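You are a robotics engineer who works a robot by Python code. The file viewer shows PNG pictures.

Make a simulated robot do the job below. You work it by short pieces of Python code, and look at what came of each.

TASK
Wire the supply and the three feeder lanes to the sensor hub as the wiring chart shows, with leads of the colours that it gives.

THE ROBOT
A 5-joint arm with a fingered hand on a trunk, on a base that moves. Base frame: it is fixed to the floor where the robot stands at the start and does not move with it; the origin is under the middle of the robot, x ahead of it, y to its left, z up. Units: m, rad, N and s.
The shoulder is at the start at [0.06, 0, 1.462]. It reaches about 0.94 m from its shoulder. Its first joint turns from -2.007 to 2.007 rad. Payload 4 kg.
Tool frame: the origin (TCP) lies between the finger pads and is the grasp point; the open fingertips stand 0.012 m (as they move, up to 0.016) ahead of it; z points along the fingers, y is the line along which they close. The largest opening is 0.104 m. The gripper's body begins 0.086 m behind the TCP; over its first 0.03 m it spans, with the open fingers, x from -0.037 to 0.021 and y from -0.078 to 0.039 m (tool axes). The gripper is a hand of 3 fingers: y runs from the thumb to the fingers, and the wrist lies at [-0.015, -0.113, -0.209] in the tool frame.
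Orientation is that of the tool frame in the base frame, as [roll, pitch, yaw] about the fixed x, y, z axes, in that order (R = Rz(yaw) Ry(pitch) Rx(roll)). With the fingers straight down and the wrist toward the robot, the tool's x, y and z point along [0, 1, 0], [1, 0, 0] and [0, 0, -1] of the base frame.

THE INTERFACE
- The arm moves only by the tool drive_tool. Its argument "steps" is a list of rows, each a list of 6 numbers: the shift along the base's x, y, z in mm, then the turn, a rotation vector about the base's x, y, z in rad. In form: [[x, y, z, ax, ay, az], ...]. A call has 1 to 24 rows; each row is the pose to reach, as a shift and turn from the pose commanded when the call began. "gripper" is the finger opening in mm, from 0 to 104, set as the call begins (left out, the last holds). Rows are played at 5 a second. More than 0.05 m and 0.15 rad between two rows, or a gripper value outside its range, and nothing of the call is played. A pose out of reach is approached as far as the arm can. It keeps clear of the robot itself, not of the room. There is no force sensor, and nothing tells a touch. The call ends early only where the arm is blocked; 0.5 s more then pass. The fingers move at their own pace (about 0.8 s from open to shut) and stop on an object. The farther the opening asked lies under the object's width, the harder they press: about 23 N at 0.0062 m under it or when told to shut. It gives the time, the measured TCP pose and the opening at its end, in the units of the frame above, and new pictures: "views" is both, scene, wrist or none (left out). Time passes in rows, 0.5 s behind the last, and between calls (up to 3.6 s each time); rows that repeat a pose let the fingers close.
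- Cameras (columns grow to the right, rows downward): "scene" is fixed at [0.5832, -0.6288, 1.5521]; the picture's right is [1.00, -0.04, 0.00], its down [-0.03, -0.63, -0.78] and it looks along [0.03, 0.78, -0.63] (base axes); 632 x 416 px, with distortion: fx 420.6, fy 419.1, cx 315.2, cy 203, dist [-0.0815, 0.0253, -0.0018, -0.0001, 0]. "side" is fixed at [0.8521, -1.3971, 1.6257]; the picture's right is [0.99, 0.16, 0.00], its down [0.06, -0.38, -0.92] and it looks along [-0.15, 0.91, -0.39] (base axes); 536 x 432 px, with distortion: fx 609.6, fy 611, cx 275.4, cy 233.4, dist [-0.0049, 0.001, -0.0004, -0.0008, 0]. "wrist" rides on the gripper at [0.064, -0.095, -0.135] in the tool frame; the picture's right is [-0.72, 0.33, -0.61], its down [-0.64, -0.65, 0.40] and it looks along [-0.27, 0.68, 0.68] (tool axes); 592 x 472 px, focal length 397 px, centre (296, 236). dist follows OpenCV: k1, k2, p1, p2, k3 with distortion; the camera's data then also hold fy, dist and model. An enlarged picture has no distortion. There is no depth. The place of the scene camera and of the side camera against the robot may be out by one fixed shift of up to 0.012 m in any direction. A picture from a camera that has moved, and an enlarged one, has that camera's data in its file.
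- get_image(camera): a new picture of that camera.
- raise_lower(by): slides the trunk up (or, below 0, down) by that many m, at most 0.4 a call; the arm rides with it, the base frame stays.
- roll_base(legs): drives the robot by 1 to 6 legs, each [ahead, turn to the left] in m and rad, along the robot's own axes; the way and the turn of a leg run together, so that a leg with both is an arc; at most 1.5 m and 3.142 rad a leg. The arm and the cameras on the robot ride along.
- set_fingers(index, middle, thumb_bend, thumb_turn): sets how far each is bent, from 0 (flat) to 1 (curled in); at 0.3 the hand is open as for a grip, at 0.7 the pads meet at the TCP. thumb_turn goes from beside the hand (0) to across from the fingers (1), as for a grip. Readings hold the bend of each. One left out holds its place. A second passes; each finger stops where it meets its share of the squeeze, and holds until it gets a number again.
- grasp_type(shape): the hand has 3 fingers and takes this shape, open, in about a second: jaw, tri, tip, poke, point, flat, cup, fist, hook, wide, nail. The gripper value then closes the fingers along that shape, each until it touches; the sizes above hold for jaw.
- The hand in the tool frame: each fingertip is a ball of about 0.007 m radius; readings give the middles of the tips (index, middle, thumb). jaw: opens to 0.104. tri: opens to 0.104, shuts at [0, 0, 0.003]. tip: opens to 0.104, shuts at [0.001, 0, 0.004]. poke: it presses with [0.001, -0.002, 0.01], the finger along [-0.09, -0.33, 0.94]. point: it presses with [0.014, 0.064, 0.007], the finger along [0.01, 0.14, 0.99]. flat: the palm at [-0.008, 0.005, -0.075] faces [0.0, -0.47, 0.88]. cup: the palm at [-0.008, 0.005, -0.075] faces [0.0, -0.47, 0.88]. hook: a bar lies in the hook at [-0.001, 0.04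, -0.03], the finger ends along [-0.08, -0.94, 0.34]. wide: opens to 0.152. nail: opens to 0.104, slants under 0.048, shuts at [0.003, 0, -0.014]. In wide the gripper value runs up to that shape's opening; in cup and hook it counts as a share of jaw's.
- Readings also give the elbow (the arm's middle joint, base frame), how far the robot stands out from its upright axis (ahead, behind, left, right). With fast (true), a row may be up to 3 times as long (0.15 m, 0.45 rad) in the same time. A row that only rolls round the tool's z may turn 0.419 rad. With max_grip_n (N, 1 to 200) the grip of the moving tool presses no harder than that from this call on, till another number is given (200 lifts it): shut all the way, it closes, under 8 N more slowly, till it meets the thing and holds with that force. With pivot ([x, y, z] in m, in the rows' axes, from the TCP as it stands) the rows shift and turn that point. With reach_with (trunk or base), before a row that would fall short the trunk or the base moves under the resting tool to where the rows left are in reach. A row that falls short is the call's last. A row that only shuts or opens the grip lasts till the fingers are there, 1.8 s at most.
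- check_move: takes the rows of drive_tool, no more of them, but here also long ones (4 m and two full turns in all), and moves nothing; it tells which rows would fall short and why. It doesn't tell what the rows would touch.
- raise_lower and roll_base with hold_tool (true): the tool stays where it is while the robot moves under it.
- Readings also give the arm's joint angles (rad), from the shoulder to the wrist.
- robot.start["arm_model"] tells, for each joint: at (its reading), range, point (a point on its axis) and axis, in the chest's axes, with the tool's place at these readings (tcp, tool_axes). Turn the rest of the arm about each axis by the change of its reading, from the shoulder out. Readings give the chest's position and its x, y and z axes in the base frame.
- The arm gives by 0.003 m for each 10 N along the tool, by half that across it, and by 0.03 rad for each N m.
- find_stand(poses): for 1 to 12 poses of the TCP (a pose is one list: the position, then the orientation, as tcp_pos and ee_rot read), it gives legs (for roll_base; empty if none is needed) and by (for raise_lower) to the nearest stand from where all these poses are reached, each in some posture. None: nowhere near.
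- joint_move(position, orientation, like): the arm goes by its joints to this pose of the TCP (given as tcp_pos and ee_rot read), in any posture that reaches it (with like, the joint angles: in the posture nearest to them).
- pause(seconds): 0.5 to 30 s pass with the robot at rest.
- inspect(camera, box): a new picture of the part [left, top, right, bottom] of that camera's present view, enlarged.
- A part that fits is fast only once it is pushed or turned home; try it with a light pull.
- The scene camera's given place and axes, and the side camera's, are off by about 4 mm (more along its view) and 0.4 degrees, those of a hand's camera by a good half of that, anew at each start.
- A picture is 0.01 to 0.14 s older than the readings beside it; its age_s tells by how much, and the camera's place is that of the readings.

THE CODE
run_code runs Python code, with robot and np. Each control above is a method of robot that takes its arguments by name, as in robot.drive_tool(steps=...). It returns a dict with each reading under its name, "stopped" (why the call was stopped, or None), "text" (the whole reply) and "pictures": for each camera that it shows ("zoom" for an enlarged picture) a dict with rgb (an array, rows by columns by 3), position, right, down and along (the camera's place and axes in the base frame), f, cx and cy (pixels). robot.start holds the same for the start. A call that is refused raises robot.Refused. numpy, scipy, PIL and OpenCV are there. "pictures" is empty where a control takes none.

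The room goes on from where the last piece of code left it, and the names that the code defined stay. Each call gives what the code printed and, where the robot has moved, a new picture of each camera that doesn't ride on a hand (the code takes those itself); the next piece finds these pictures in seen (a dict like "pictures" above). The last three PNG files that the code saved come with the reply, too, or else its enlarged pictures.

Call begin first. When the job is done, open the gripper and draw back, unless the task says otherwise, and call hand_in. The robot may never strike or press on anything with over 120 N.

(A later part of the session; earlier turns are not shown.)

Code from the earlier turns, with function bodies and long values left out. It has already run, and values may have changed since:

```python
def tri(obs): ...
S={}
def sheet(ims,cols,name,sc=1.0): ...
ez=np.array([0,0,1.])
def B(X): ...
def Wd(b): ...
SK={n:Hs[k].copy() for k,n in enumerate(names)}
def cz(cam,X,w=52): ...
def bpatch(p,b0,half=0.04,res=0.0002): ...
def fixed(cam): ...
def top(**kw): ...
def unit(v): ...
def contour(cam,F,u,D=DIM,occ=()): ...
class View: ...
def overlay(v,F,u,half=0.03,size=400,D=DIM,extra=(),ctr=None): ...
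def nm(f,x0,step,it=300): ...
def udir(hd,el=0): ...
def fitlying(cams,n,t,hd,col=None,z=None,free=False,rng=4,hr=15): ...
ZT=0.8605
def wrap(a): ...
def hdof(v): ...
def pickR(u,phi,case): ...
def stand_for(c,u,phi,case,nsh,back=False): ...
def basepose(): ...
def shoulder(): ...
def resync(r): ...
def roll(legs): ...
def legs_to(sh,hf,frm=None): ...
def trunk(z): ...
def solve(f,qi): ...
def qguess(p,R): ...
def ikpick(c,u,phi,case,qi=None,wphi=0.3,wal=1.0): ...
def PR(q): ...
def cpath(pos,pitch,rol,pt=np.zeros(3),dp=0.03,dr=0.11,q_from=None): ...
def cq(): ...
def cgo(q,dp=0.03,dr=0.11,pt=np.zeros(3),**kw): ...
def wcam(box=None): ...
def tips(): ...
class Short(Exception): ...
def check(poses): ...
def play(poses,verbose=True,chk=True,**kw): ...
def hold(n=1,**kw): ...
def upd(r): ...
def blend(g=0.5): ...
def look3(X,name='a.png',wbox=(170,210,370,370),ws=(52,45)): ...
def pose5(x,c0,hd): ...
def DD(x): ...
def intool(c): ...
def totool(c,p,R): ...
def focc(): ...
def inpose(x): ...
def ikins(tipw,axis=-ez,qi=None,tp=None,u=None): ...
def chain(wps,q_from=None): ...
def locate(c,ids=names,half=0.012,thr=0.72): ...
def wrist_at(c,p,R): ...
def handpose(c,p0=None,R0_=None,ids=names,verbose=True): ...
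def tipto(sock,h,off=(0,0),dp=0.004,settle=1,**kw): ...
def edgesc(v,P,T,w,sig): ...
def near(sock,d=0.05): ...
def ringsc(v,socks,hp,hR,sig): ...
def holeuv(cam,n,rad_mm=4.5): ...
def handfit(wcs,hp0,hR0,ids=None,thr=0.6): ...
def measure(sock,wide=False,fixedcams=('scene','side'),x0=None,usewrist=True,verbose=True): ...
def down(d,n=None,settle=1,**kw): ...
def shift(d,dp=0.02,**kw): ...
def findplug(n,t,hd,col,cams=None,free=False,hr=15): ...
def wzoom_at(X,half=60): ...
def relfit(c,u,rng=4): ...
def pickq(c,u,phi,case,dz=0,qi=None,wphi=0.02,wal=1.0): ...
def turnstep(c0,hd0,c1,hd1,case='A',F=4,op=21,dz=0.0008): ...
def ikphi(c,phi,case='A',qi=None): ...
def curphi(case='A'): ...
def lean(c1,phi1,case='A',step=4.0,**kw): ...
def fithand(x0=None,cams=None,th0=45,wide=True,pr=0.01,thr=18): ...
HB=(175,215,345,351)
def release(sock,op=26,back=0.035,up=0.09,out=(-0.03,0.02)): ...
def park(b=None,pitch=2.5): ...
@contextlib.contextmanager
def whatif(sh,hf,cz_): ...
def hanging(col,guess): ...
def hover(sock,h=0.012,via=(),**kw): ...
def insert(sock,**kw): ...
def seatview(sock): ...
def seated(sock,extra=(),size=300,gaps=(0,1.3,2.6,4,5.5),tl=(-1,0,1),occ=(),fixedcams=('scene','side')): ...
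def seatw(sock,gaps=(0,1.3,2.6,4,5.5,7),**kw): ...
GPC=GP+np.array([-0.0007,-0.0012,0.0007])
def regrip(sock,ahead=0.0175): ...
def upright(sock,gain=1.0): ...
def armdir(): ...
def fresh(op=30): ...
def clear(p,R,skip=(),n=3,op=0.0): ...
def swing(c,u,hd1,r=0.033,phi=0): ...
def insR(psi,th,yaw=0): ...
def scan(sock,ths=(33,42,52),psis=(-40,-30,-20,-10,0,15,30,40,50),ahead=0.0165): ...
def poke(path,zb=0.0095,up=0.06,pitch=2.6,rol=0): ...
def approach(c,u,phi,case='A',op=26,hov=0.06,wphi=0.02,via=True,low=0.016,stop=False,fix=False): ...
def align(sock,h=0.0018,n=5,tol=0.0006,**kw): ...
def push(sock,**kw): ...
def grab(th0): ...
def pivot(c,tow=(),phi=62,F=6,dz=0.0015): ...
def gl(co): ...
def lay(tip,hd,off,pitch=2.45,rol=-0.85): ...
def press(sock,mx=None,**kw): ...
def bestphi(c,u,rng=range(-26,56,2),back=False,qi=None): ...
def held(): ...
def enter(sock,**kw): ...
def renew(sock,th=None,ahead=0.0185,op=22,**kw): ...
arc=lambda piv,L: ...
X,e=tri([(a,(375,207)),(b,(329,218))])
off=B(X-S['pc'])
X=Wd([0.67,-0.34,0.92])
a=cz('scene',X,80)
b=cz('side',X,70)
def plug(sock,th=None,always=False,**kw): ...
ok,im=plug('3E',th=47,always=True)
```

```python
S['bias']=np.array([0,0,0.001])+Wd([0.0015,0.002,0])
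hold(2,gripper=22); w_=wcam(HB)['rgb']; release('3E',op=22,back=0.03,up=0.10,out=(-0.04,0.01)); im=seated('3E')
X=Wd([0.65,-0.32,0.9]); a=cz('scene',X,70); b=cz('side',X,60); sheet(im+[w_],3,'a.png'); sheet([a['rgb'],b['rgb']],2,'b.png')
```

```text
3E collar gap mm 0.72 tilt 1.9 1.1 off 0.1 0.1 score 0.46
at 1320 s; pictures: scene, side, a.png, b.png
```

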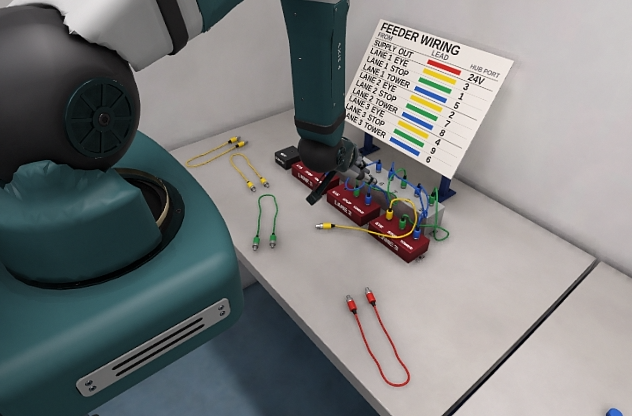

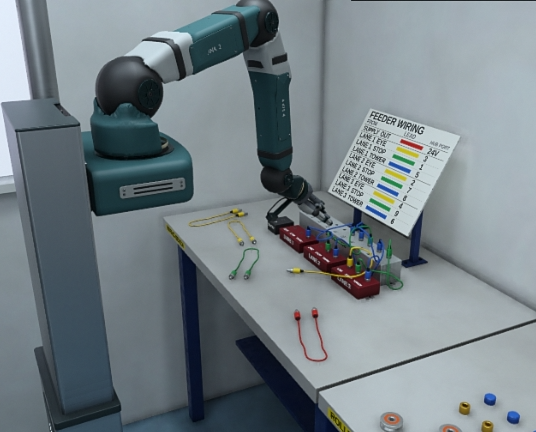

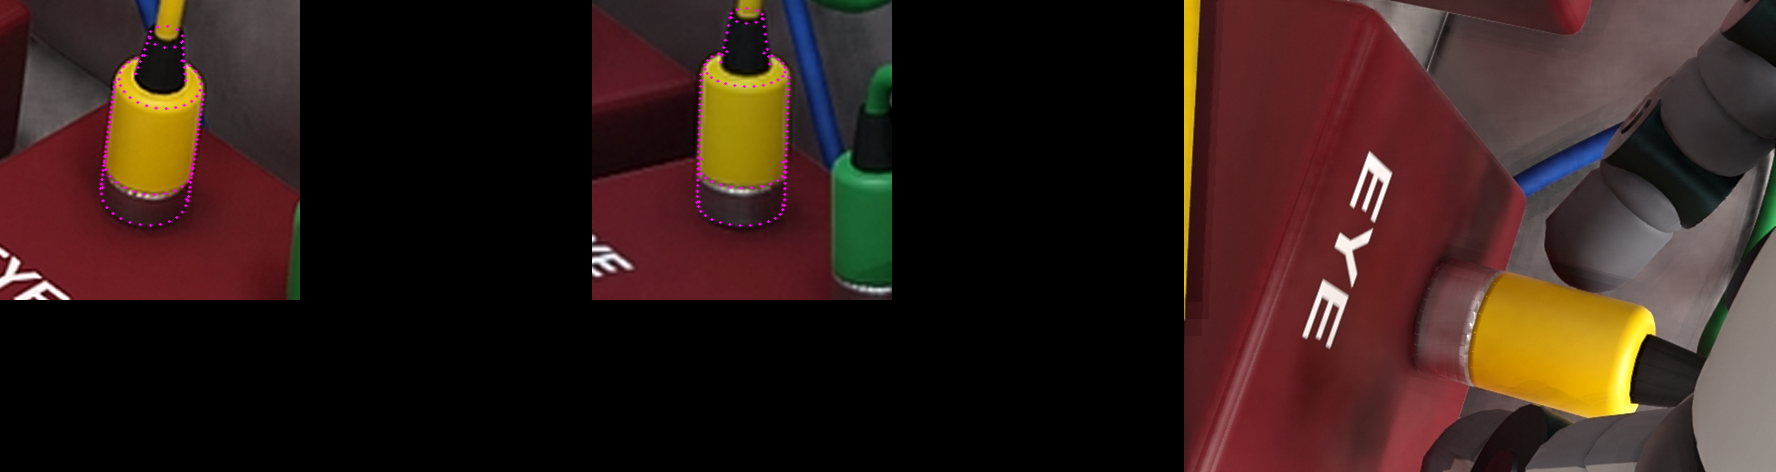

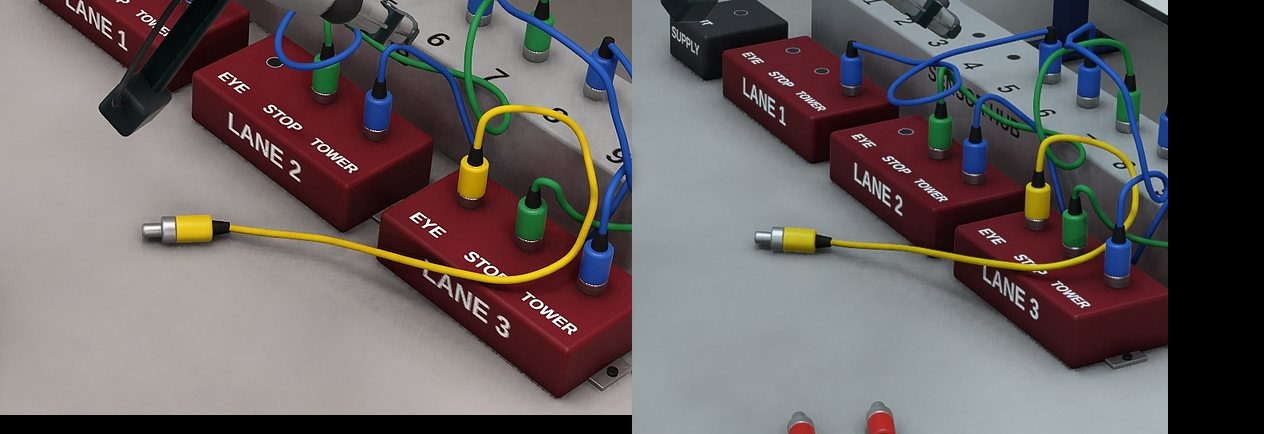

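```python
X=tri([(a,(192,229)),(b,(800-632,240))])[0]; print(B(X)); c,u,im=findplug(*B(X)[:2],145,None,hr=18)
ph=bestphi(c,u,range(-26,0,2))
play(chain([((0.60,-0.28,1.05),2.4,-0.6)]),verbose=False); S['bias']=np.array([0,0,0.001]); fresh(26)
c,u,im2=approach(c,u,max(ph,-22),fix=True)
a=cz('scene',c,50); b=cz('side',c,45); sheet([a['rgb'],b['rgb'],im[0],im2],2,'a.png')
```

```text
[ 0.6105 -0.2645  0.8671]
plug centre [ 0.6105 -0.2655  0.868 ] hd 144.6 el 0.0 score 0.53
best phi (np.float64(1.147259206948284), -18, array([-0.5262,  1.5627,  1.3709, -0.5002, -0.4953]), [(37, 'mpip', 'lane')])
{'mis': -1.1}
 wrist sees offset [-1.5 -2.6  0.2] score 0.52
{'mis': -1.5} gap 0.0261 z err 2.2
at 1328 s; pictures: scene, side, a.png
```

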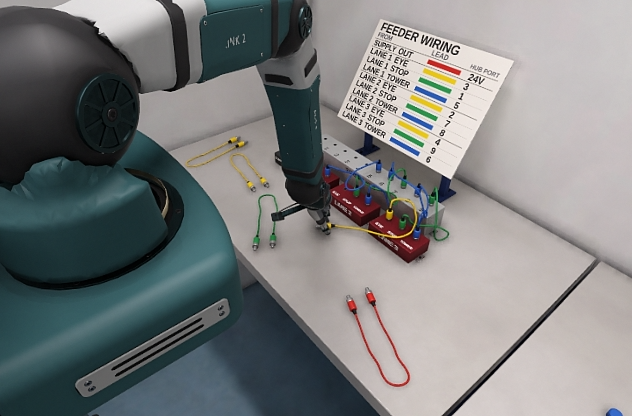

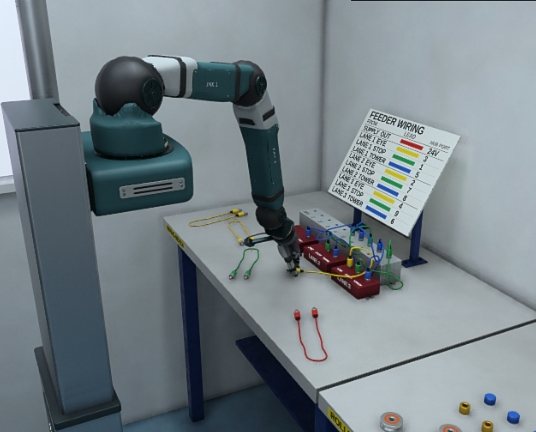

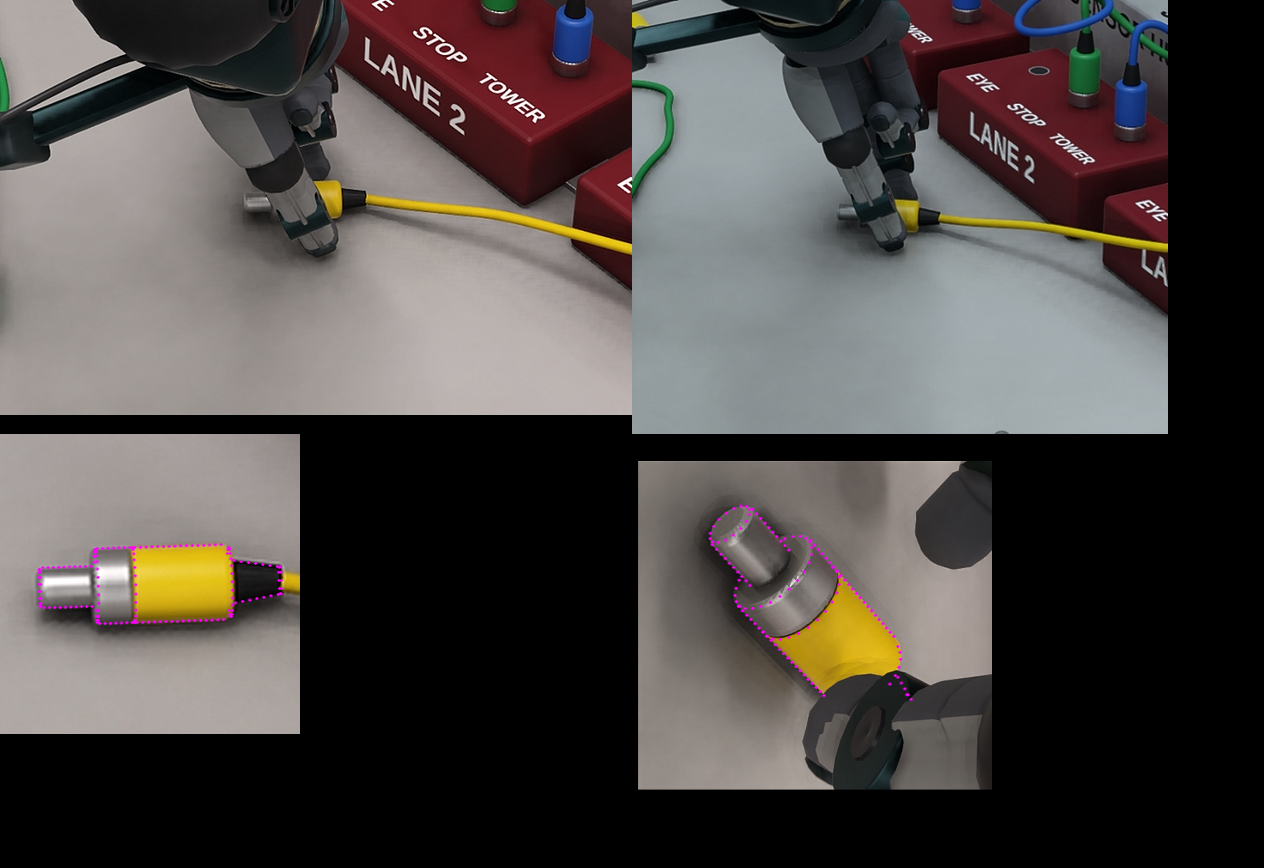

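```python
im=pivot(c,tow=[((-0.008,-0.004),10),((-0.006,-0.003),40),((0.0,0.002),62)],phi=62); print(np.round(tips()*1000,1))
X=S['pc']; a=cz('scene',X+Wd([0.06,-0.04,0]),70); b=cz('side',X+Wd([0.06,-0.04,0]),60); sheet([a['rgb'],b['rgb']]+im,2,'a.png'); print(PR(cq()))
```

```text
in hand: ahead 17.7 side -0.9 y -0.9 theta 105.6 yaw -0.3 score 0.47 gap 0.0117
in hand: ahead 17.3 side 0.5 y -1.1 theta 41.9 yaw -8.5 score 0.45 gap 0.006
[[  1.2   9.1   4.8]
 [ -8.5  -3.2 -58.1]
 [  0.5  -9.4   2. ]]
(np.float64(1.9551404857372852), np.float64(1.2609182692563352))
at 1337 s; pictures: scene, side, a.png
```

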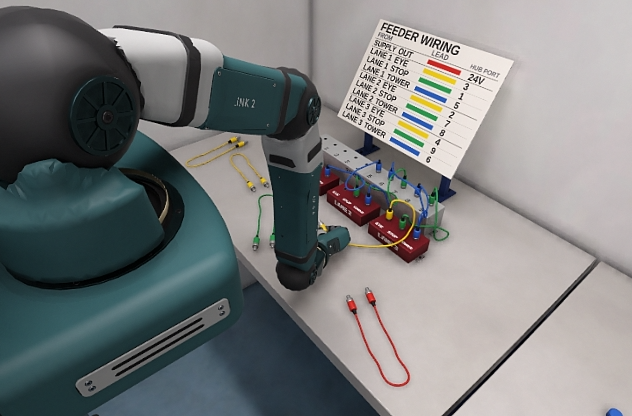

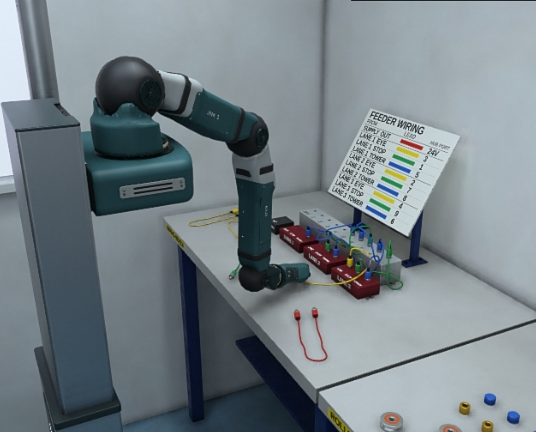

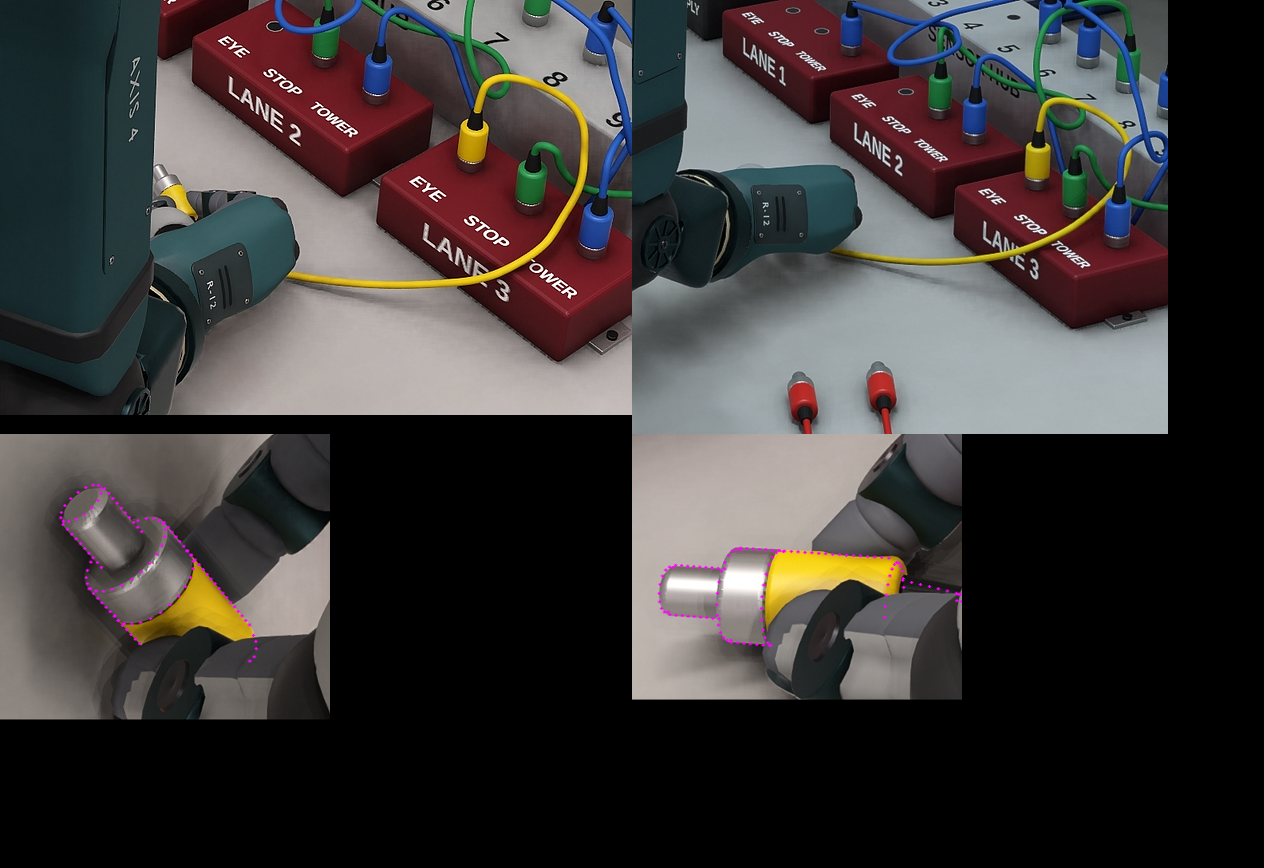

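```python
shift([0,0,0.03],verbose=False)
play(chain([((0.62,-0.28,1.0),2.1,0.6),((0.68,-0.29,1.14),2.1,0.0),((0.75,-0.25,1.15),2.1,-0.6,0.02)]))
a1=cz('scene',Wd([0.74,-0.3,1.04]),100)
im=hover('4',via=[((0.79,-0.195,1.07),2.1,-0.9,0.02)])
a=cz('scene',Wd([0.77,-0.27,0.95]),70); b=cz('side',Wd([0.77,-0.27,0.95]),60); sheet(im,3,'a.png'); sheet([a['rgb'],b['rgb'],a1['rgb']],2,'b.png')
```

```text
t 1342.6 pB [ 0.7475 -0.2499  1.1496] err mm [-2.5  0.1 -0.4] rot [-0.002 -0.002  0.001] q [-0.449  1.033  1.593 -0.525 -0.6  ] gap 0.0061 cz 1.4493
in hand: ahead 17.5 side -0.4 y -1.4 theta 44.8 yaw -7.8 score 0.25 gap 0.0054
 holes 6 [('4', 0.97, 0.28), ('3', 0.98, 0.08), ('4', 0.95, 0.02)] sd [0.48 0.17 0.24]
ahead 17.3 side -0.3 y -1.0 th 47.2 yaw -7.2 scores [0.28 0.18 0.33] hand-cmd [0.9 1.8 1.3] | TIP [-0.56  2.05 11.96] tilt [-1.9  1.4] gap 0.0056
at 1347 s; pictures: scene, side, a.png, b.png
```

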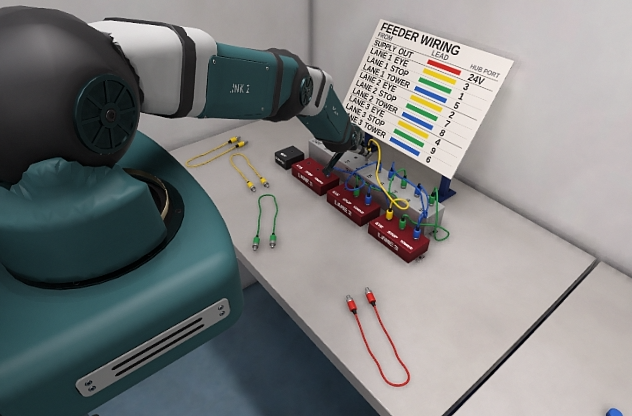

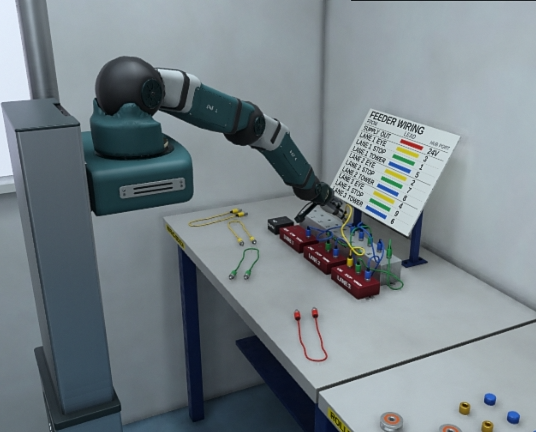

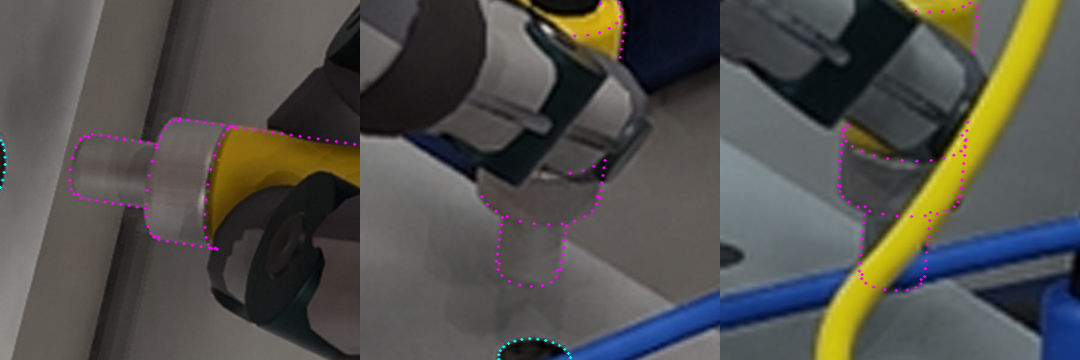

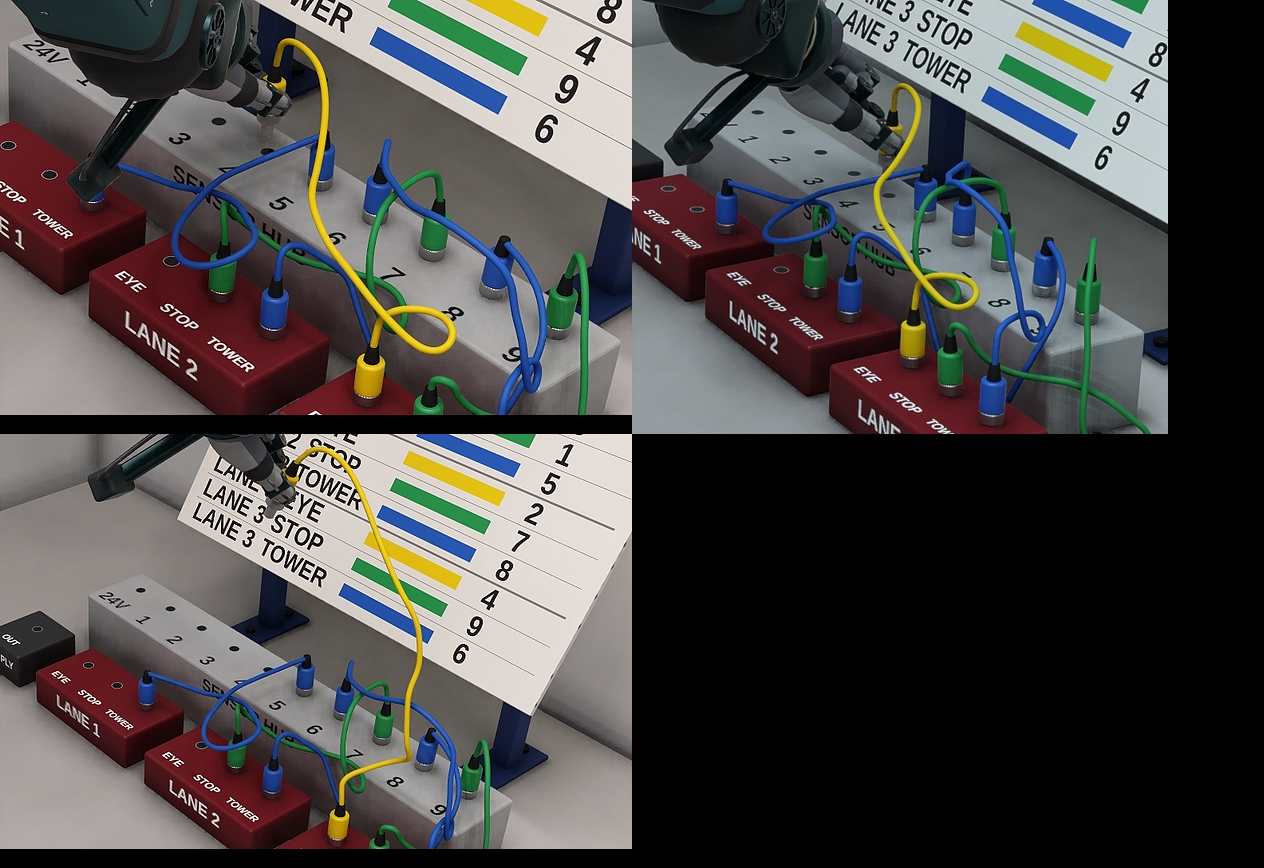

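```python
print(S['q'])
ok,im=plug('4',th=46,always=True); sheet(im,3,'a.png',0.85)
```

```text
[-0.497  1.806  0.543 -0.279 -0.922]
 holes 6 [('4', 0.77, 0.37), ('3', 0.95, 0.02), ('4', 0.79, 0.05)] sd [0.55 0.21 0.23]
ahead 17.1 side 0.1 y -1.0 th 47.6 yaw -8.2 scores [0.3  0.18 0.28] hand-cmd [0.8 3.  1. ] | TIP [-0.81  1.04  1.79] tilt [-0.7 -0.6] gap 0.0057
 holes 6 [('4', 0.72, 0.15), ('3', 0.97, 0.11), ('4', 0.75, 0.14)] sd [0.58 0.26 0.26]
ahead 17.4 side 0.8 y -1.0 th 47.5 yaw -2.1 scores [0.31 0.17 0.27] hand-cmd [0.6 3.  1.5] | TIP [0.5  3.5  1.66] tilt [2.1 5.7] gap 0.0059
 holes 7 [('3', 0.98, 0.12), ('4', 0.79, 0.07), ('3', 0.98, 0.06), ('4', 0.81, 0.07)] sd [0.51 0.2  0.25]
ahead 17.3 side 0.3 y -0.8 th 47.5 yaw -3.1 scores [0.3  0.18 0.25] hand-cmd [0.9 3.6 0.9] | TIP [0.58 0.27 1.36] tilt [-0.5 -1.2] gap 0.0059
4 collar gap mm 8.15 tilt -3.5 -4.4 off -0.2 -0.2 score 0.19
 holes 6 hand-cmd [0.9 4.2 0.8] tips [[1.9, 7.8, 4.3], [-0.3, -8.8, 1.8]]
4 collar gap mm 6.21 tilt 0.5 -2.7 off -0.1 -0.2 score 0.18
 holes 6 hand-cmd [0.9 4.4 1.9] tips [[0.9, 8.7, 2.9], [-0.5, -8.1, 1.9]]
4 collar gap mm 6.50 tilt 3.8 -0.3 off -0.1 0.1 score 0.24
 holes 6 hand-cmd [-0.1  3.7  0.8] tips [[0.2, 17.8, 4.8], [0.1, -19.2, 1.8]]
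4 collar gap mm 6.45 tilt 4.8 0.9 off -0.3 -0.2 score 0.20
 holes 6 hand-cmd [0.3 3.6 0.8] tips [[-0.1, 10.6, 4.3], [-0.6, -12.5, 2.2]]
Traceback (most recent call last):
  File "code168", line 9, in plug
    ok,im2=press(sock,**kw); print('inserted',ok); return ok,im+im2
           ~~~~~^^^^^^^^^^^
  File "code145", line 5, in press
    shift(-d*ez-0.15*d*armdir(),dp=0.002,verbose=False); hold(1); tot+=d; im=seatw(sock,**kw); assert held(),'lost'
    ~~~~~^^^^^^^^^^^^^^^^^^^^^^^^^^^^^^^^^^^^^^^^^^^^^^
  File "code40", line 2, in shift
    pi_,ro_=PR(cq()); return play(cpath(S['pc']+np.asarray(d),pi_,ro_,dp=dp),**kw)
                                  ~~~~~^^^^^^^^^^^^^^^^^^^^^^^^^^^^^^^^^^^^^
  File "code16", line 22, in cpath
    s=k/n; q,ok=ikq(pa+(pos-pa)*s,pia+(pitch-pia)*s,roa+(rol-roa)*s,pt=pt); assert ok,('unreachable',k,n,q); P.append(fk(q))
                                                                                   ^^
AssertionError: ('unreachable', 1, 3, array([-0.5021,  1.9717,  0.2148, -0.0275, -1.0446]))
at 1361 s; pictures: scene, side, 2582_zoom.png, 2583_zoom.png, 2584_zoom.png
```

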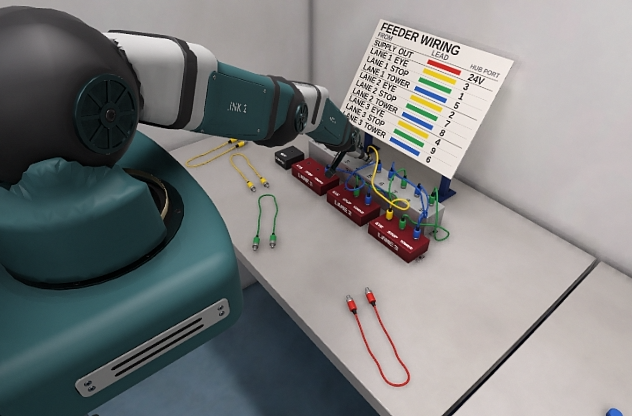

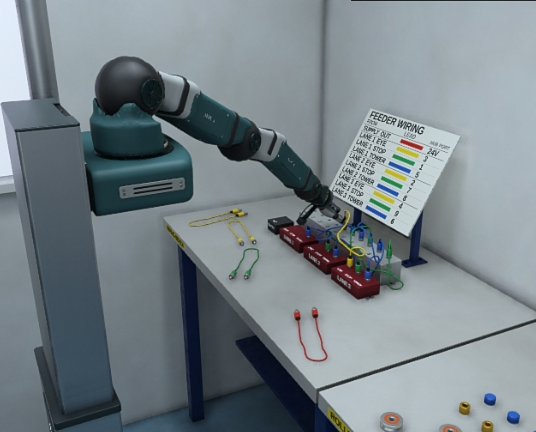

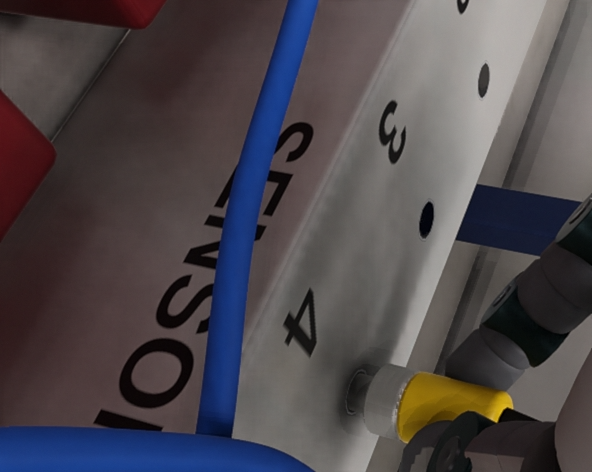

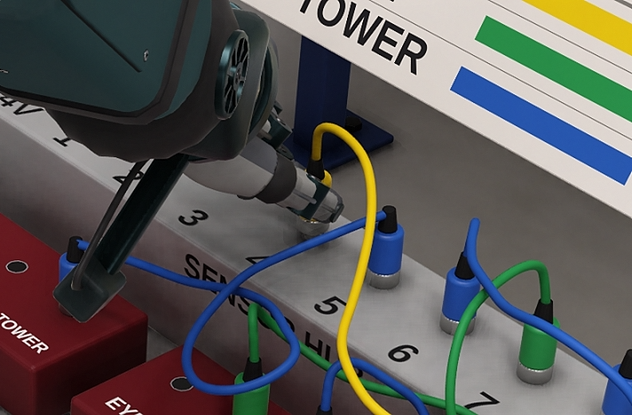

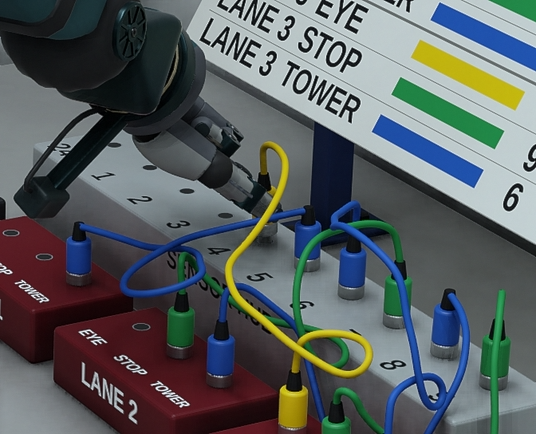

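```python
hold(2,gripper=24); p_in,R_in=S['pc'].copy(),S['Rc'].copy(); zt=S['Rc'][:,2]
shift(-0.03*zt,dp=0.006,verbose=False)
r=robot.raise_lower(by=-0.10,hold_tool=True); resync(r); print(r['text'][:400]); print(S['q'],S['cp'],B(S['p']-(p_in-0.03*zt)))
im=seatw('4',gaps=(4,5.5,7,8.5)); sheet(im,3,'a.png')
```

```text
time_s: 1368.2
tcp_pos: [0.7481, 0.317, 0.9761]
ee_rot: [3.138, 0.803, -2.79]
finger_gap: 0.0253
shape: tip
bend: [0.6, 0.93, 0.6, 1.0]
fingertips: [[-0.0007, 0.0205, 0.0043], [-0.0089, -0.0041, -0.0471], [0.0003, -0.02, 0.0034]]
joint angles: [-0.522, 1.466, 0.0, 0.995, 0.0, -0.304, -1.044]
elbow: [0.5565, -0.0709, 1.3822]
out of reach, approached as far as the arm can: row 1
trunk travel left (d
[-0.522  1.466  0.995 -0.304 -1.044] [ 0.3735 -0.4196  1.3858] [-0.0007  0.0005  0.0019]
4 collar gap mm 6.79 tilt 2.3 4.0 off -0.0 -0.2 score 0.32
 holes 6 hand-cmd [2.1 1.9 0.6] tips [[-0.7, 20.5, 4.3], [0.3, -20.0, 3.4]]
at 1368 s; pictures: scene, side, a.png
```

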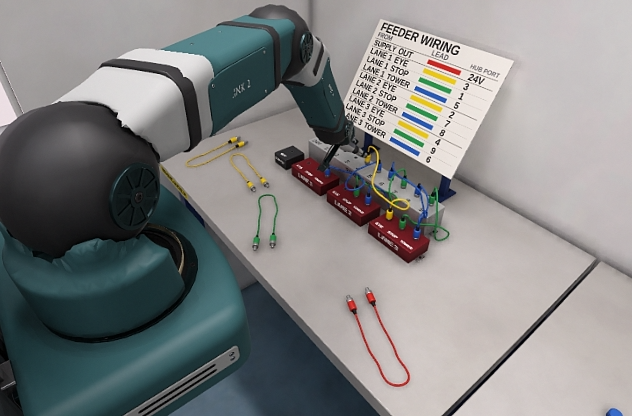

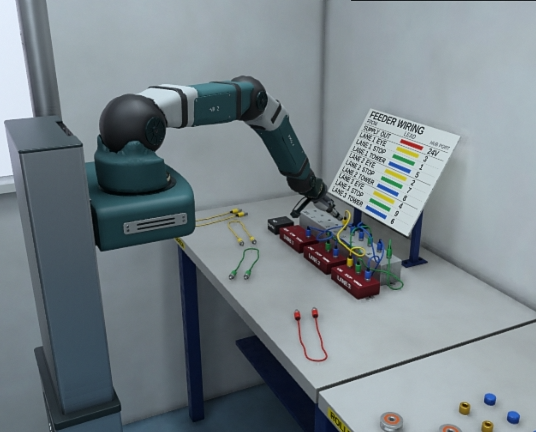

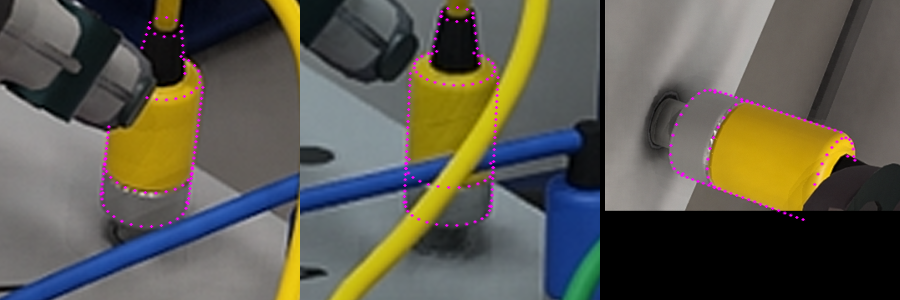

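```python
S['bias']=S['hp']-S['pc']; th=np.radians(46); tgt=S['sF']-S['su']*0.0185-S['bias']
q=ikins(tgt,axis=-ez,qi=cq(),tp=GPC,u=np.array([np.sin(th),0,np.cos(th)])); print(q); cgo(q,dp=0.005,dr=0.05,pt=GPC,verbose=False); blend(0.3)
im=renew('4',th=46); assert held(); ok,im2=press('4'); print(ok); sheet(im+im2,3,'a.png')
```

```text
[-0.5033  1.5801  0.8164 -0.2376 -1.0446]
4 collar gap mm 6.60 tilt 1.7 3.4 off -0.1 -0.3 score 0.20
 holes 6 hand-cmd [2.6 3.1 0.7] tips [[0.5, 14.6, 3.6], [0.2, -16.6, 1.7]]
4 collar gap mm 6.83 tilt -0.1 5.9 off 0.1 -0.2 score 0.19
 holes 6 hand-cmd [1.5 3.7 1.2] tips [[0.6, 9.2, 3.8], [-0.4, -12.3, 2.2]]
4 collar gap mm 5.53 tilt -2.5 1.9 off -0.0 -0.2 score 0.20
 holes 6 hand-cmd [2.4 4.2 4.1] tips [[0.9, 7.9, 3.0], [0.0, -9.5, 2.1]]
4 collar gap mm 5.51 tilt -7.4 5.0 off 0.1 -0.1 score 0.22
 holes 6 hand-cmd [0.3 5.3 5. ] tips [[2.3, 4.2, 2.2], [0.2, -4.7, 1.0]]
Traceback (most recent call last):
  File "code175", line 3, in <module>
    im=renew('4',th=46); assert held(); ok,im2=press('4'); print(ok); sheet(im+im2,3,'a.png')
                                               ~~~~~^^^^^
  File "code145", line 5, in press
    shift(-d*ez-0.15*d*armdir(),dp=0.002,verbose=False); hold(1); tot+=d; im=seatw(sock,**kw); assert held(),'lost'
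                                                                                                      ~~~~^^
AssertionError: lost
at 1378 s; pictures: scene, side, 2633_zoom.png, 2634_zoom.png, 2635_zoom.png
```

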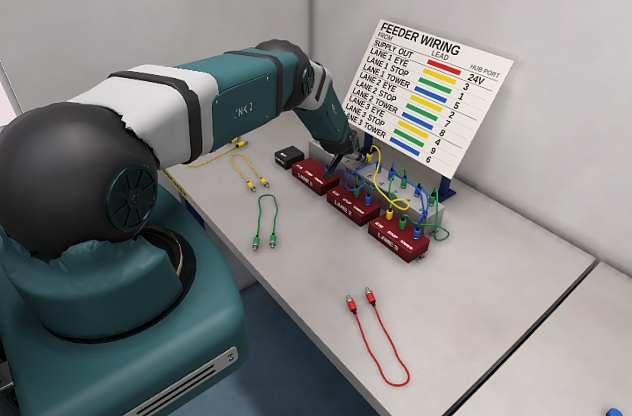

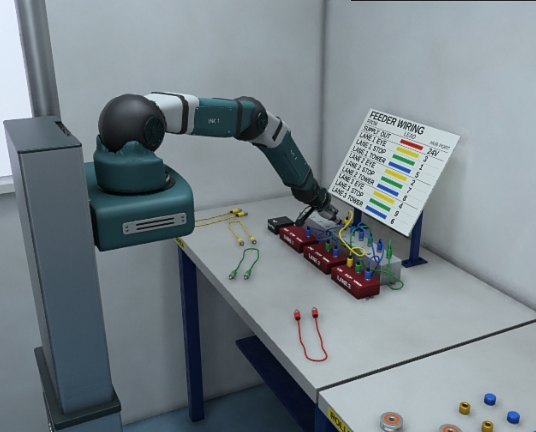

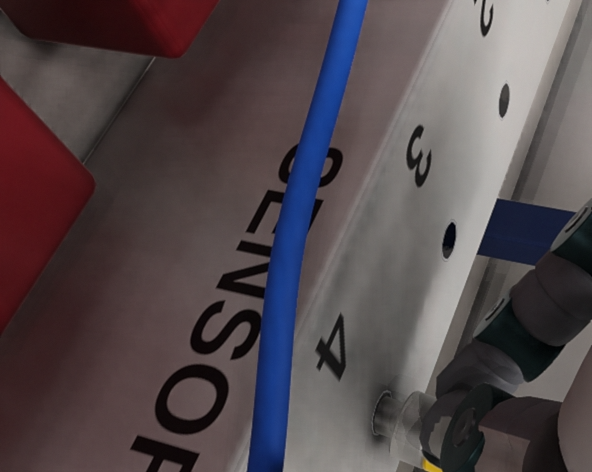

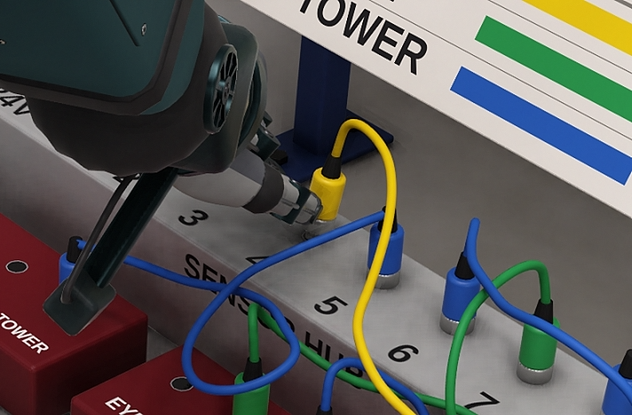

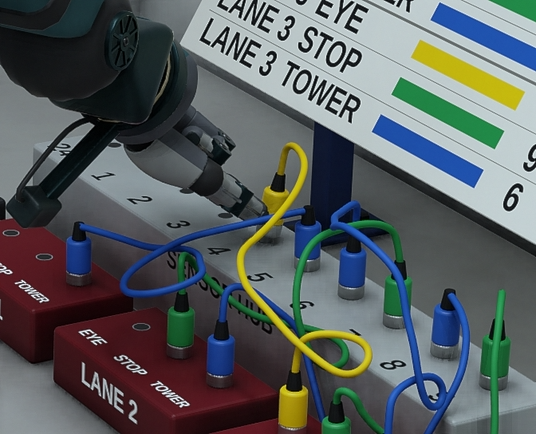

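```python
shift(0.006*ez-0.002*armdir(),dp=0.003,verbose=False); hold(3,gripper=26); im=seatw('4',gaps=(4,5.5,7,8.5))
sheet(im,3,'a.png')
```

```text
4 collar gap mm 6.00 tilt -3.8 4.7 off 0.2 -0.3 score 0.23
 holes 6 hand-cmd [1.4 3.2 0.6] tips [[-0.1, 20.1, 3.6], [-0.4, -20.7, 2.5]]
at 1380 s; pictures: scene, side, a.png
```

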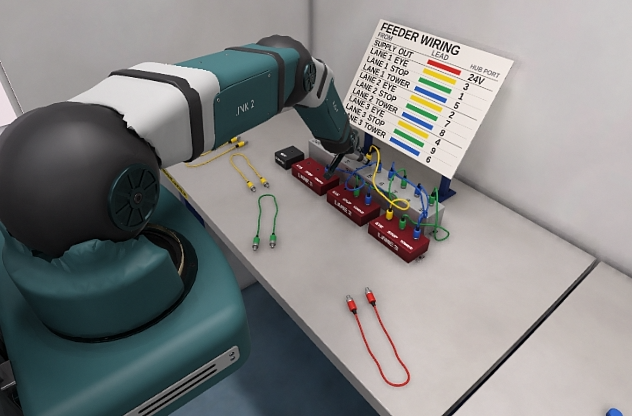

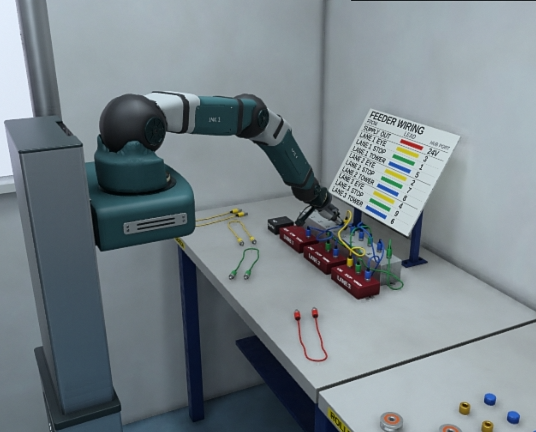

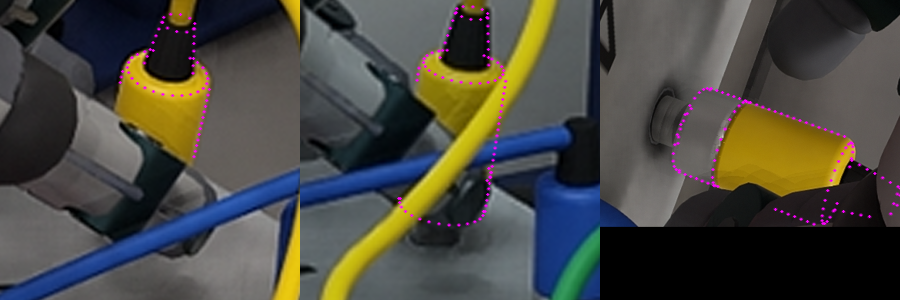

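```python
GPD=np.array([0.0003,-0.0012,0.0032])
def centre(sock,th,ahead=0.0185,n=3,**kw):
    th=np.radians(th); ut=np.array([np.sin(th),0,np.cos(th)])
    for i in range(n):
        e=S['sF']-S['su']*ahead-(S['hp']+S['hR']@GPD); print('  centre err',np.round(B(e)*1000,1))
        if i and np.linalg.norm(e[:2])<0.0006 and abs(e[2])<0.0015: break
        q=ikins(S['pc']+S['Rc']@GPD+e*(1 if i==0 else 0.8),axis=-ez,qi=cq(),tp=GPD,u=ut); cgo(q,dp=0.003,dr=0.05,pt=GPD,verbose=False); hold(1)
        S['bias']=S['hp']-S['pc'] if False else S['bias']; im=seatw(sock,gaps=(0,2,4,5.5,7,8.5),**kw)
    return im
def pinchpos(sock):
    t_=tips(); m=(t_[0]+t_[2])/2; m=0.5*(m+GPD); g1=S['hp']+S['hR']@m
    im=fithand(np.r_[18,0,-1.2,np.degrees(np.arctan2(*(S['hR'].T@S['su'])[[0,2]]))/3,0],thr=5); k=(m-S['F'])@S['u']; g2=S['sF']+S['su']*k-S['hR']@(S['F']+S['u']*k-m)
    print('  pinch-socket by holes',np.round(B(g1-SK[sock])*1000,1),'by plug',np.round(B(g2-SK[sock])*1000,1),'sep %.1f'%((t_[0,1]-t_[2,1])*1000)); return g1,g2,im
im=centre('4',46); hold(3,gripper=0,max_grip_n=30); im+=seatw('4',gaps=(4,5.5,7,8.5)); g1,g2,im2=pinchpos('4'); sheet(im+im2,3,'a.png')
```

```text
centre err [ 8.8 -1.5  2.9]
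4 collar gap mm 6.01 tilt -4.8 4.1 off 0.0 -0.6 score 0.21
 holes 6 hand-cmd [2.2 2.7 0.5] tips [[-0.1, 20.1, 3.6], [-0.4, -20.7, 2.5]]
  centre err [-0.5  0.5  0.1]
4 collar gap mm 6.21 tilt -3.8 4.5 off 0.2 -0.5 score 0.21
 holes 6 hand-cmd [2.7 2.4 0.5] tips [[-0.1, 20.1, 3.6], [-0.4, -20.7, 2.5]]
  centre err [-0.8  0.3  0.2]
4 collar gap mm 5.73 tilt -4.9 3.9 off 0.1 -0.3 score 0.21
 holes 6 hand-cmd [2.9 3.5 0. ] tips [[-0.1, 20.1, 3.6], [-0.4, -20.7, 2.5]]
4 collar gap mm 5.87 tilt -6.4 1.4 off 0.0 -0.4 score 0.18
 holes 6 hand-cmd [ 2.8  3.7 -0. ] tips [[1.1, 11.6, 3.9], [-0.8, -12.1, 3.3]]
in hand: ahead 17.6 side 0.2 y -1.1 theta 48.1 yaw 3.5 score 0.28 gap 0.0085
  pinch-socket by holes [ 2.4 -0.8 23.9] by plug [ 2.8 -0.4 23.4] sep 23.7
at 1384 s; pictures: scene, side, a.png
```

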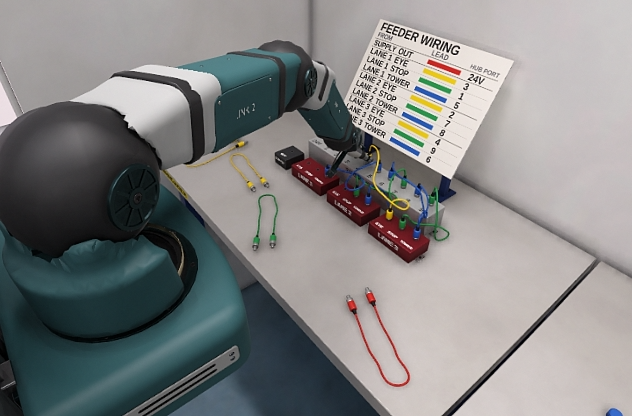

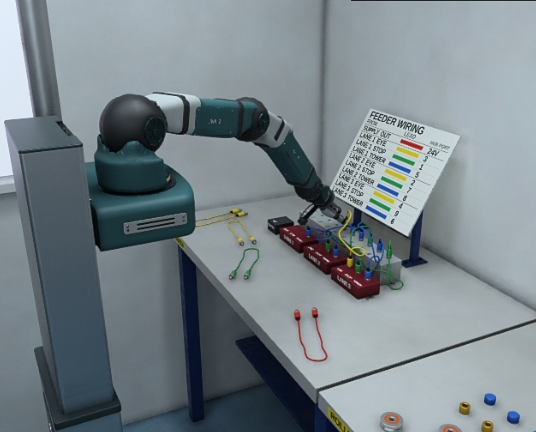

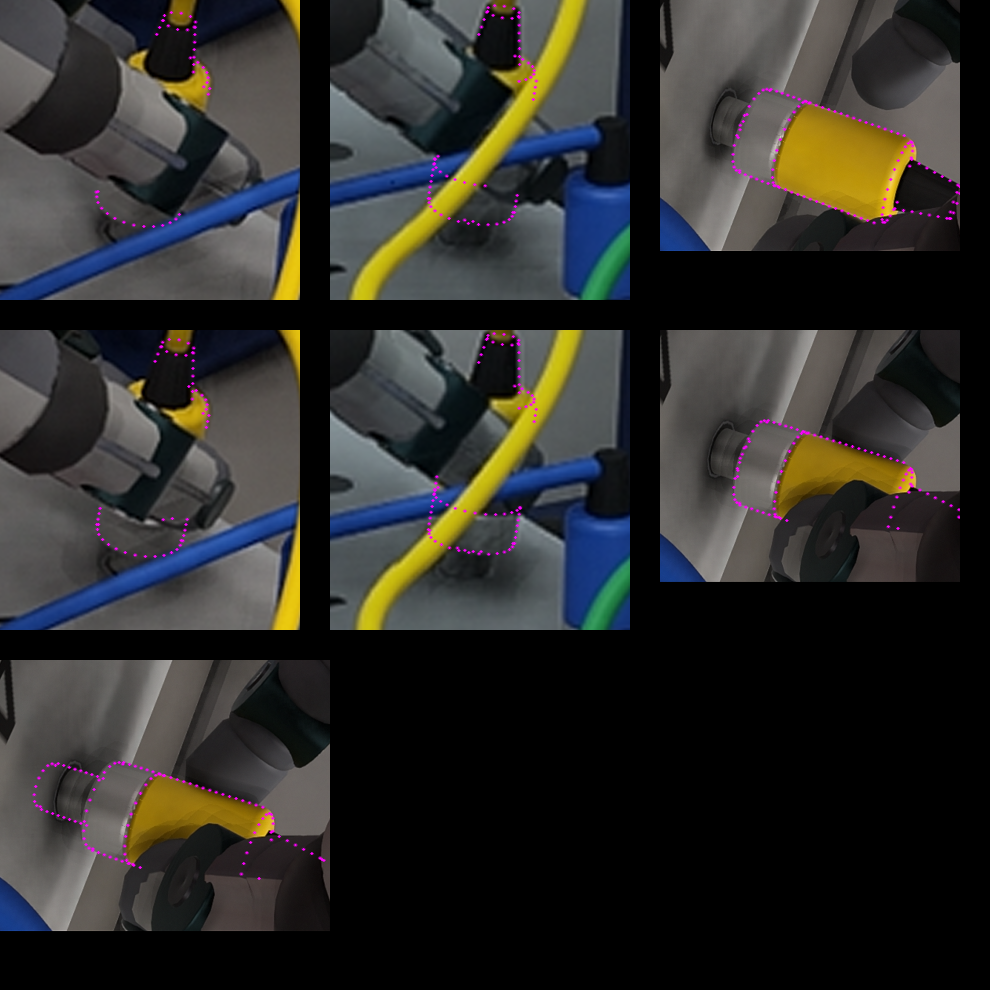

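```python
def press2(sock,g=None,mx=None,**kw):
    l0=S['p'][2]-S['pc'][2]; tot=0; g0=S['sgap']*1e-3; mx=g0+0.0115 if mx is None else mx; b0=S['hp']-S['pc']; S['bias']=S['hp']-S['p']
    def err():
        g1,g2,im=pinchpos(sock); g=0.5*(g1+g2) if np.linalg.norm((g1-g2)[:2])<0.0015 else g2; e=SK[sock]-g; e[2]=0; n_=np.linalg.norm(e); return e*min(1,0.003/max(n_,1e-6))
    e=err()
    if np.linalg.norm(e)>0.0012:
        shift(0.9*e-0.001*ez,dp=0.002,verbose=False); hold(1); tot+=0.001; im=seatw(sock,gaps=(0,2,4,5.5,7),**kw); e=err()
    while tot<mx:
        d=min(0.0045,max(S['sgap']*1e-3+0.001,0.0018)); last=S['sgap']<0.6 and tot>0.001
        shift(0.7*e-d*ez-0.08*d*armdir(),dp=0.002,verbose=False); hold(1); tot+=d; im=seatw(sock,**kw); assert held(),'lost'
        if last or (S['sgap']<0.25 and tot>g0+0.004): break
        e=err(); t_=tips()
        if t_[0,1]-t_[2,1]<0.016 and S['sgap']>1.5: print('grip creeping'); break
    lag=S['p'][2]-S['pc'][2]-l0; print('lag %.1f total %.1f'%(lag*1000,tot*1000))
    d=max(lag-0.001,0.001); shift(d*ez+0.2*d*armdir(),dp=0.003,verbose=False); S['bias']=b0
    return S['sgap']<0.7,im
ok,im=press2('4'); print(ok); sheet(im,3,'a.png')
```

```text
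in hand: ahead 17.6 side 0.4 y -1.2 theta 48.0 yaw 3.5 score 0.28 gap 0.0085
  pinch-socket by holes [ 2.4 -0.8 23.9] by plug [ 3.  -0.4 23.4] sep 23.7
4 collar gap mm 5.87 tilt -0.6 4.2 off -0.0 -0.4 score 0.18
 holes 6 hand-cmd [2.3 2.7 0.6] tips [[1.1, 11.6, 3.9], [0.8, -11.1, 3.6]]
in hand: ahead 16.6 side -1.3 y -1.4 theta 48.0 yaw 3.9 score 0.25 gap 0.0085
  pinch-socket by holes [-0.7 -1.  23.1] by plug [-0.8 -1.  22.8] sep 22.7
4 collar gap mm 5.27 tilt -3.9 1.9 off -0.0 -0.3 score 0.17
 holes 6 hand-cmd [2.3 3.2 3.1] tips [[1.8, 11.0, 3.9], [0.5, -10.2, 3.6]]
in hand: ahead 15.3 side -2.3 y -1.4 theta 48.2 yaw 2.1 score 0.21 gap 0.0082
  pinch-socket by holes [-0.5  0.1 21.1] by plug [-0.5  0.2 21. ] sep 21.2
4 collar gap mm 4.83 tilt -5.2 0.9 off -0.0 -0.1 score 0.18
 holes 6 hand-cmd [3.1 3.9 6.9] tips [[1.8, 11.0, 3.9], [0.0, -10.0, 1.9]]
in hand: ahead 15.5 side -2.2 y -1.5 theta 49.1 yaw 1.3 score 0.21 gap 0.0088
  pinch-socket by holes [ 0.1  0.7 20.8] by plug [ 0.2  0.7 20.4] sep 21.0
4 collar gap mm 4.01 tilt -4.6 0.7 off -0.1 -0.2 score 0.17
 holes 6 hand-cmd [3.4 4.7 9.8] tips [[0.8, 10.4, 2.4], [-1.4, -9.5, 2.0]]
in hand: ahead 16.6 side -2.2 y -1.4 theta 49.6 yaw 0.1 score 0.21 gap 0.0088
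  pinch-socket by holes [ 0.2  0.7 19.9] by plug [-0.2  0.6 20.1] sep 19.9
4 collar gap mm 0.31 tilt -1.3 1.3 off -0.1 -0.5 score 0.18
 holes 6 hand-cmd [ 2.5  5.1 10.7] tips [[0.8, 10.4, 2.4], [0.5, -10.5, 2.6]]
in hand: ahead 15.4 side -1.9 y -1.5 theta 46.9 yaw 1.5 score 0.20 gap 0.0089
  pinch-socket by holes [-1.3  0.3 15.8] by plug [-1.   0.4 15.6] sep 20.9
lag 10.9 total 19.0
True
at 1393 s; pictures: scene, side, a.png
```

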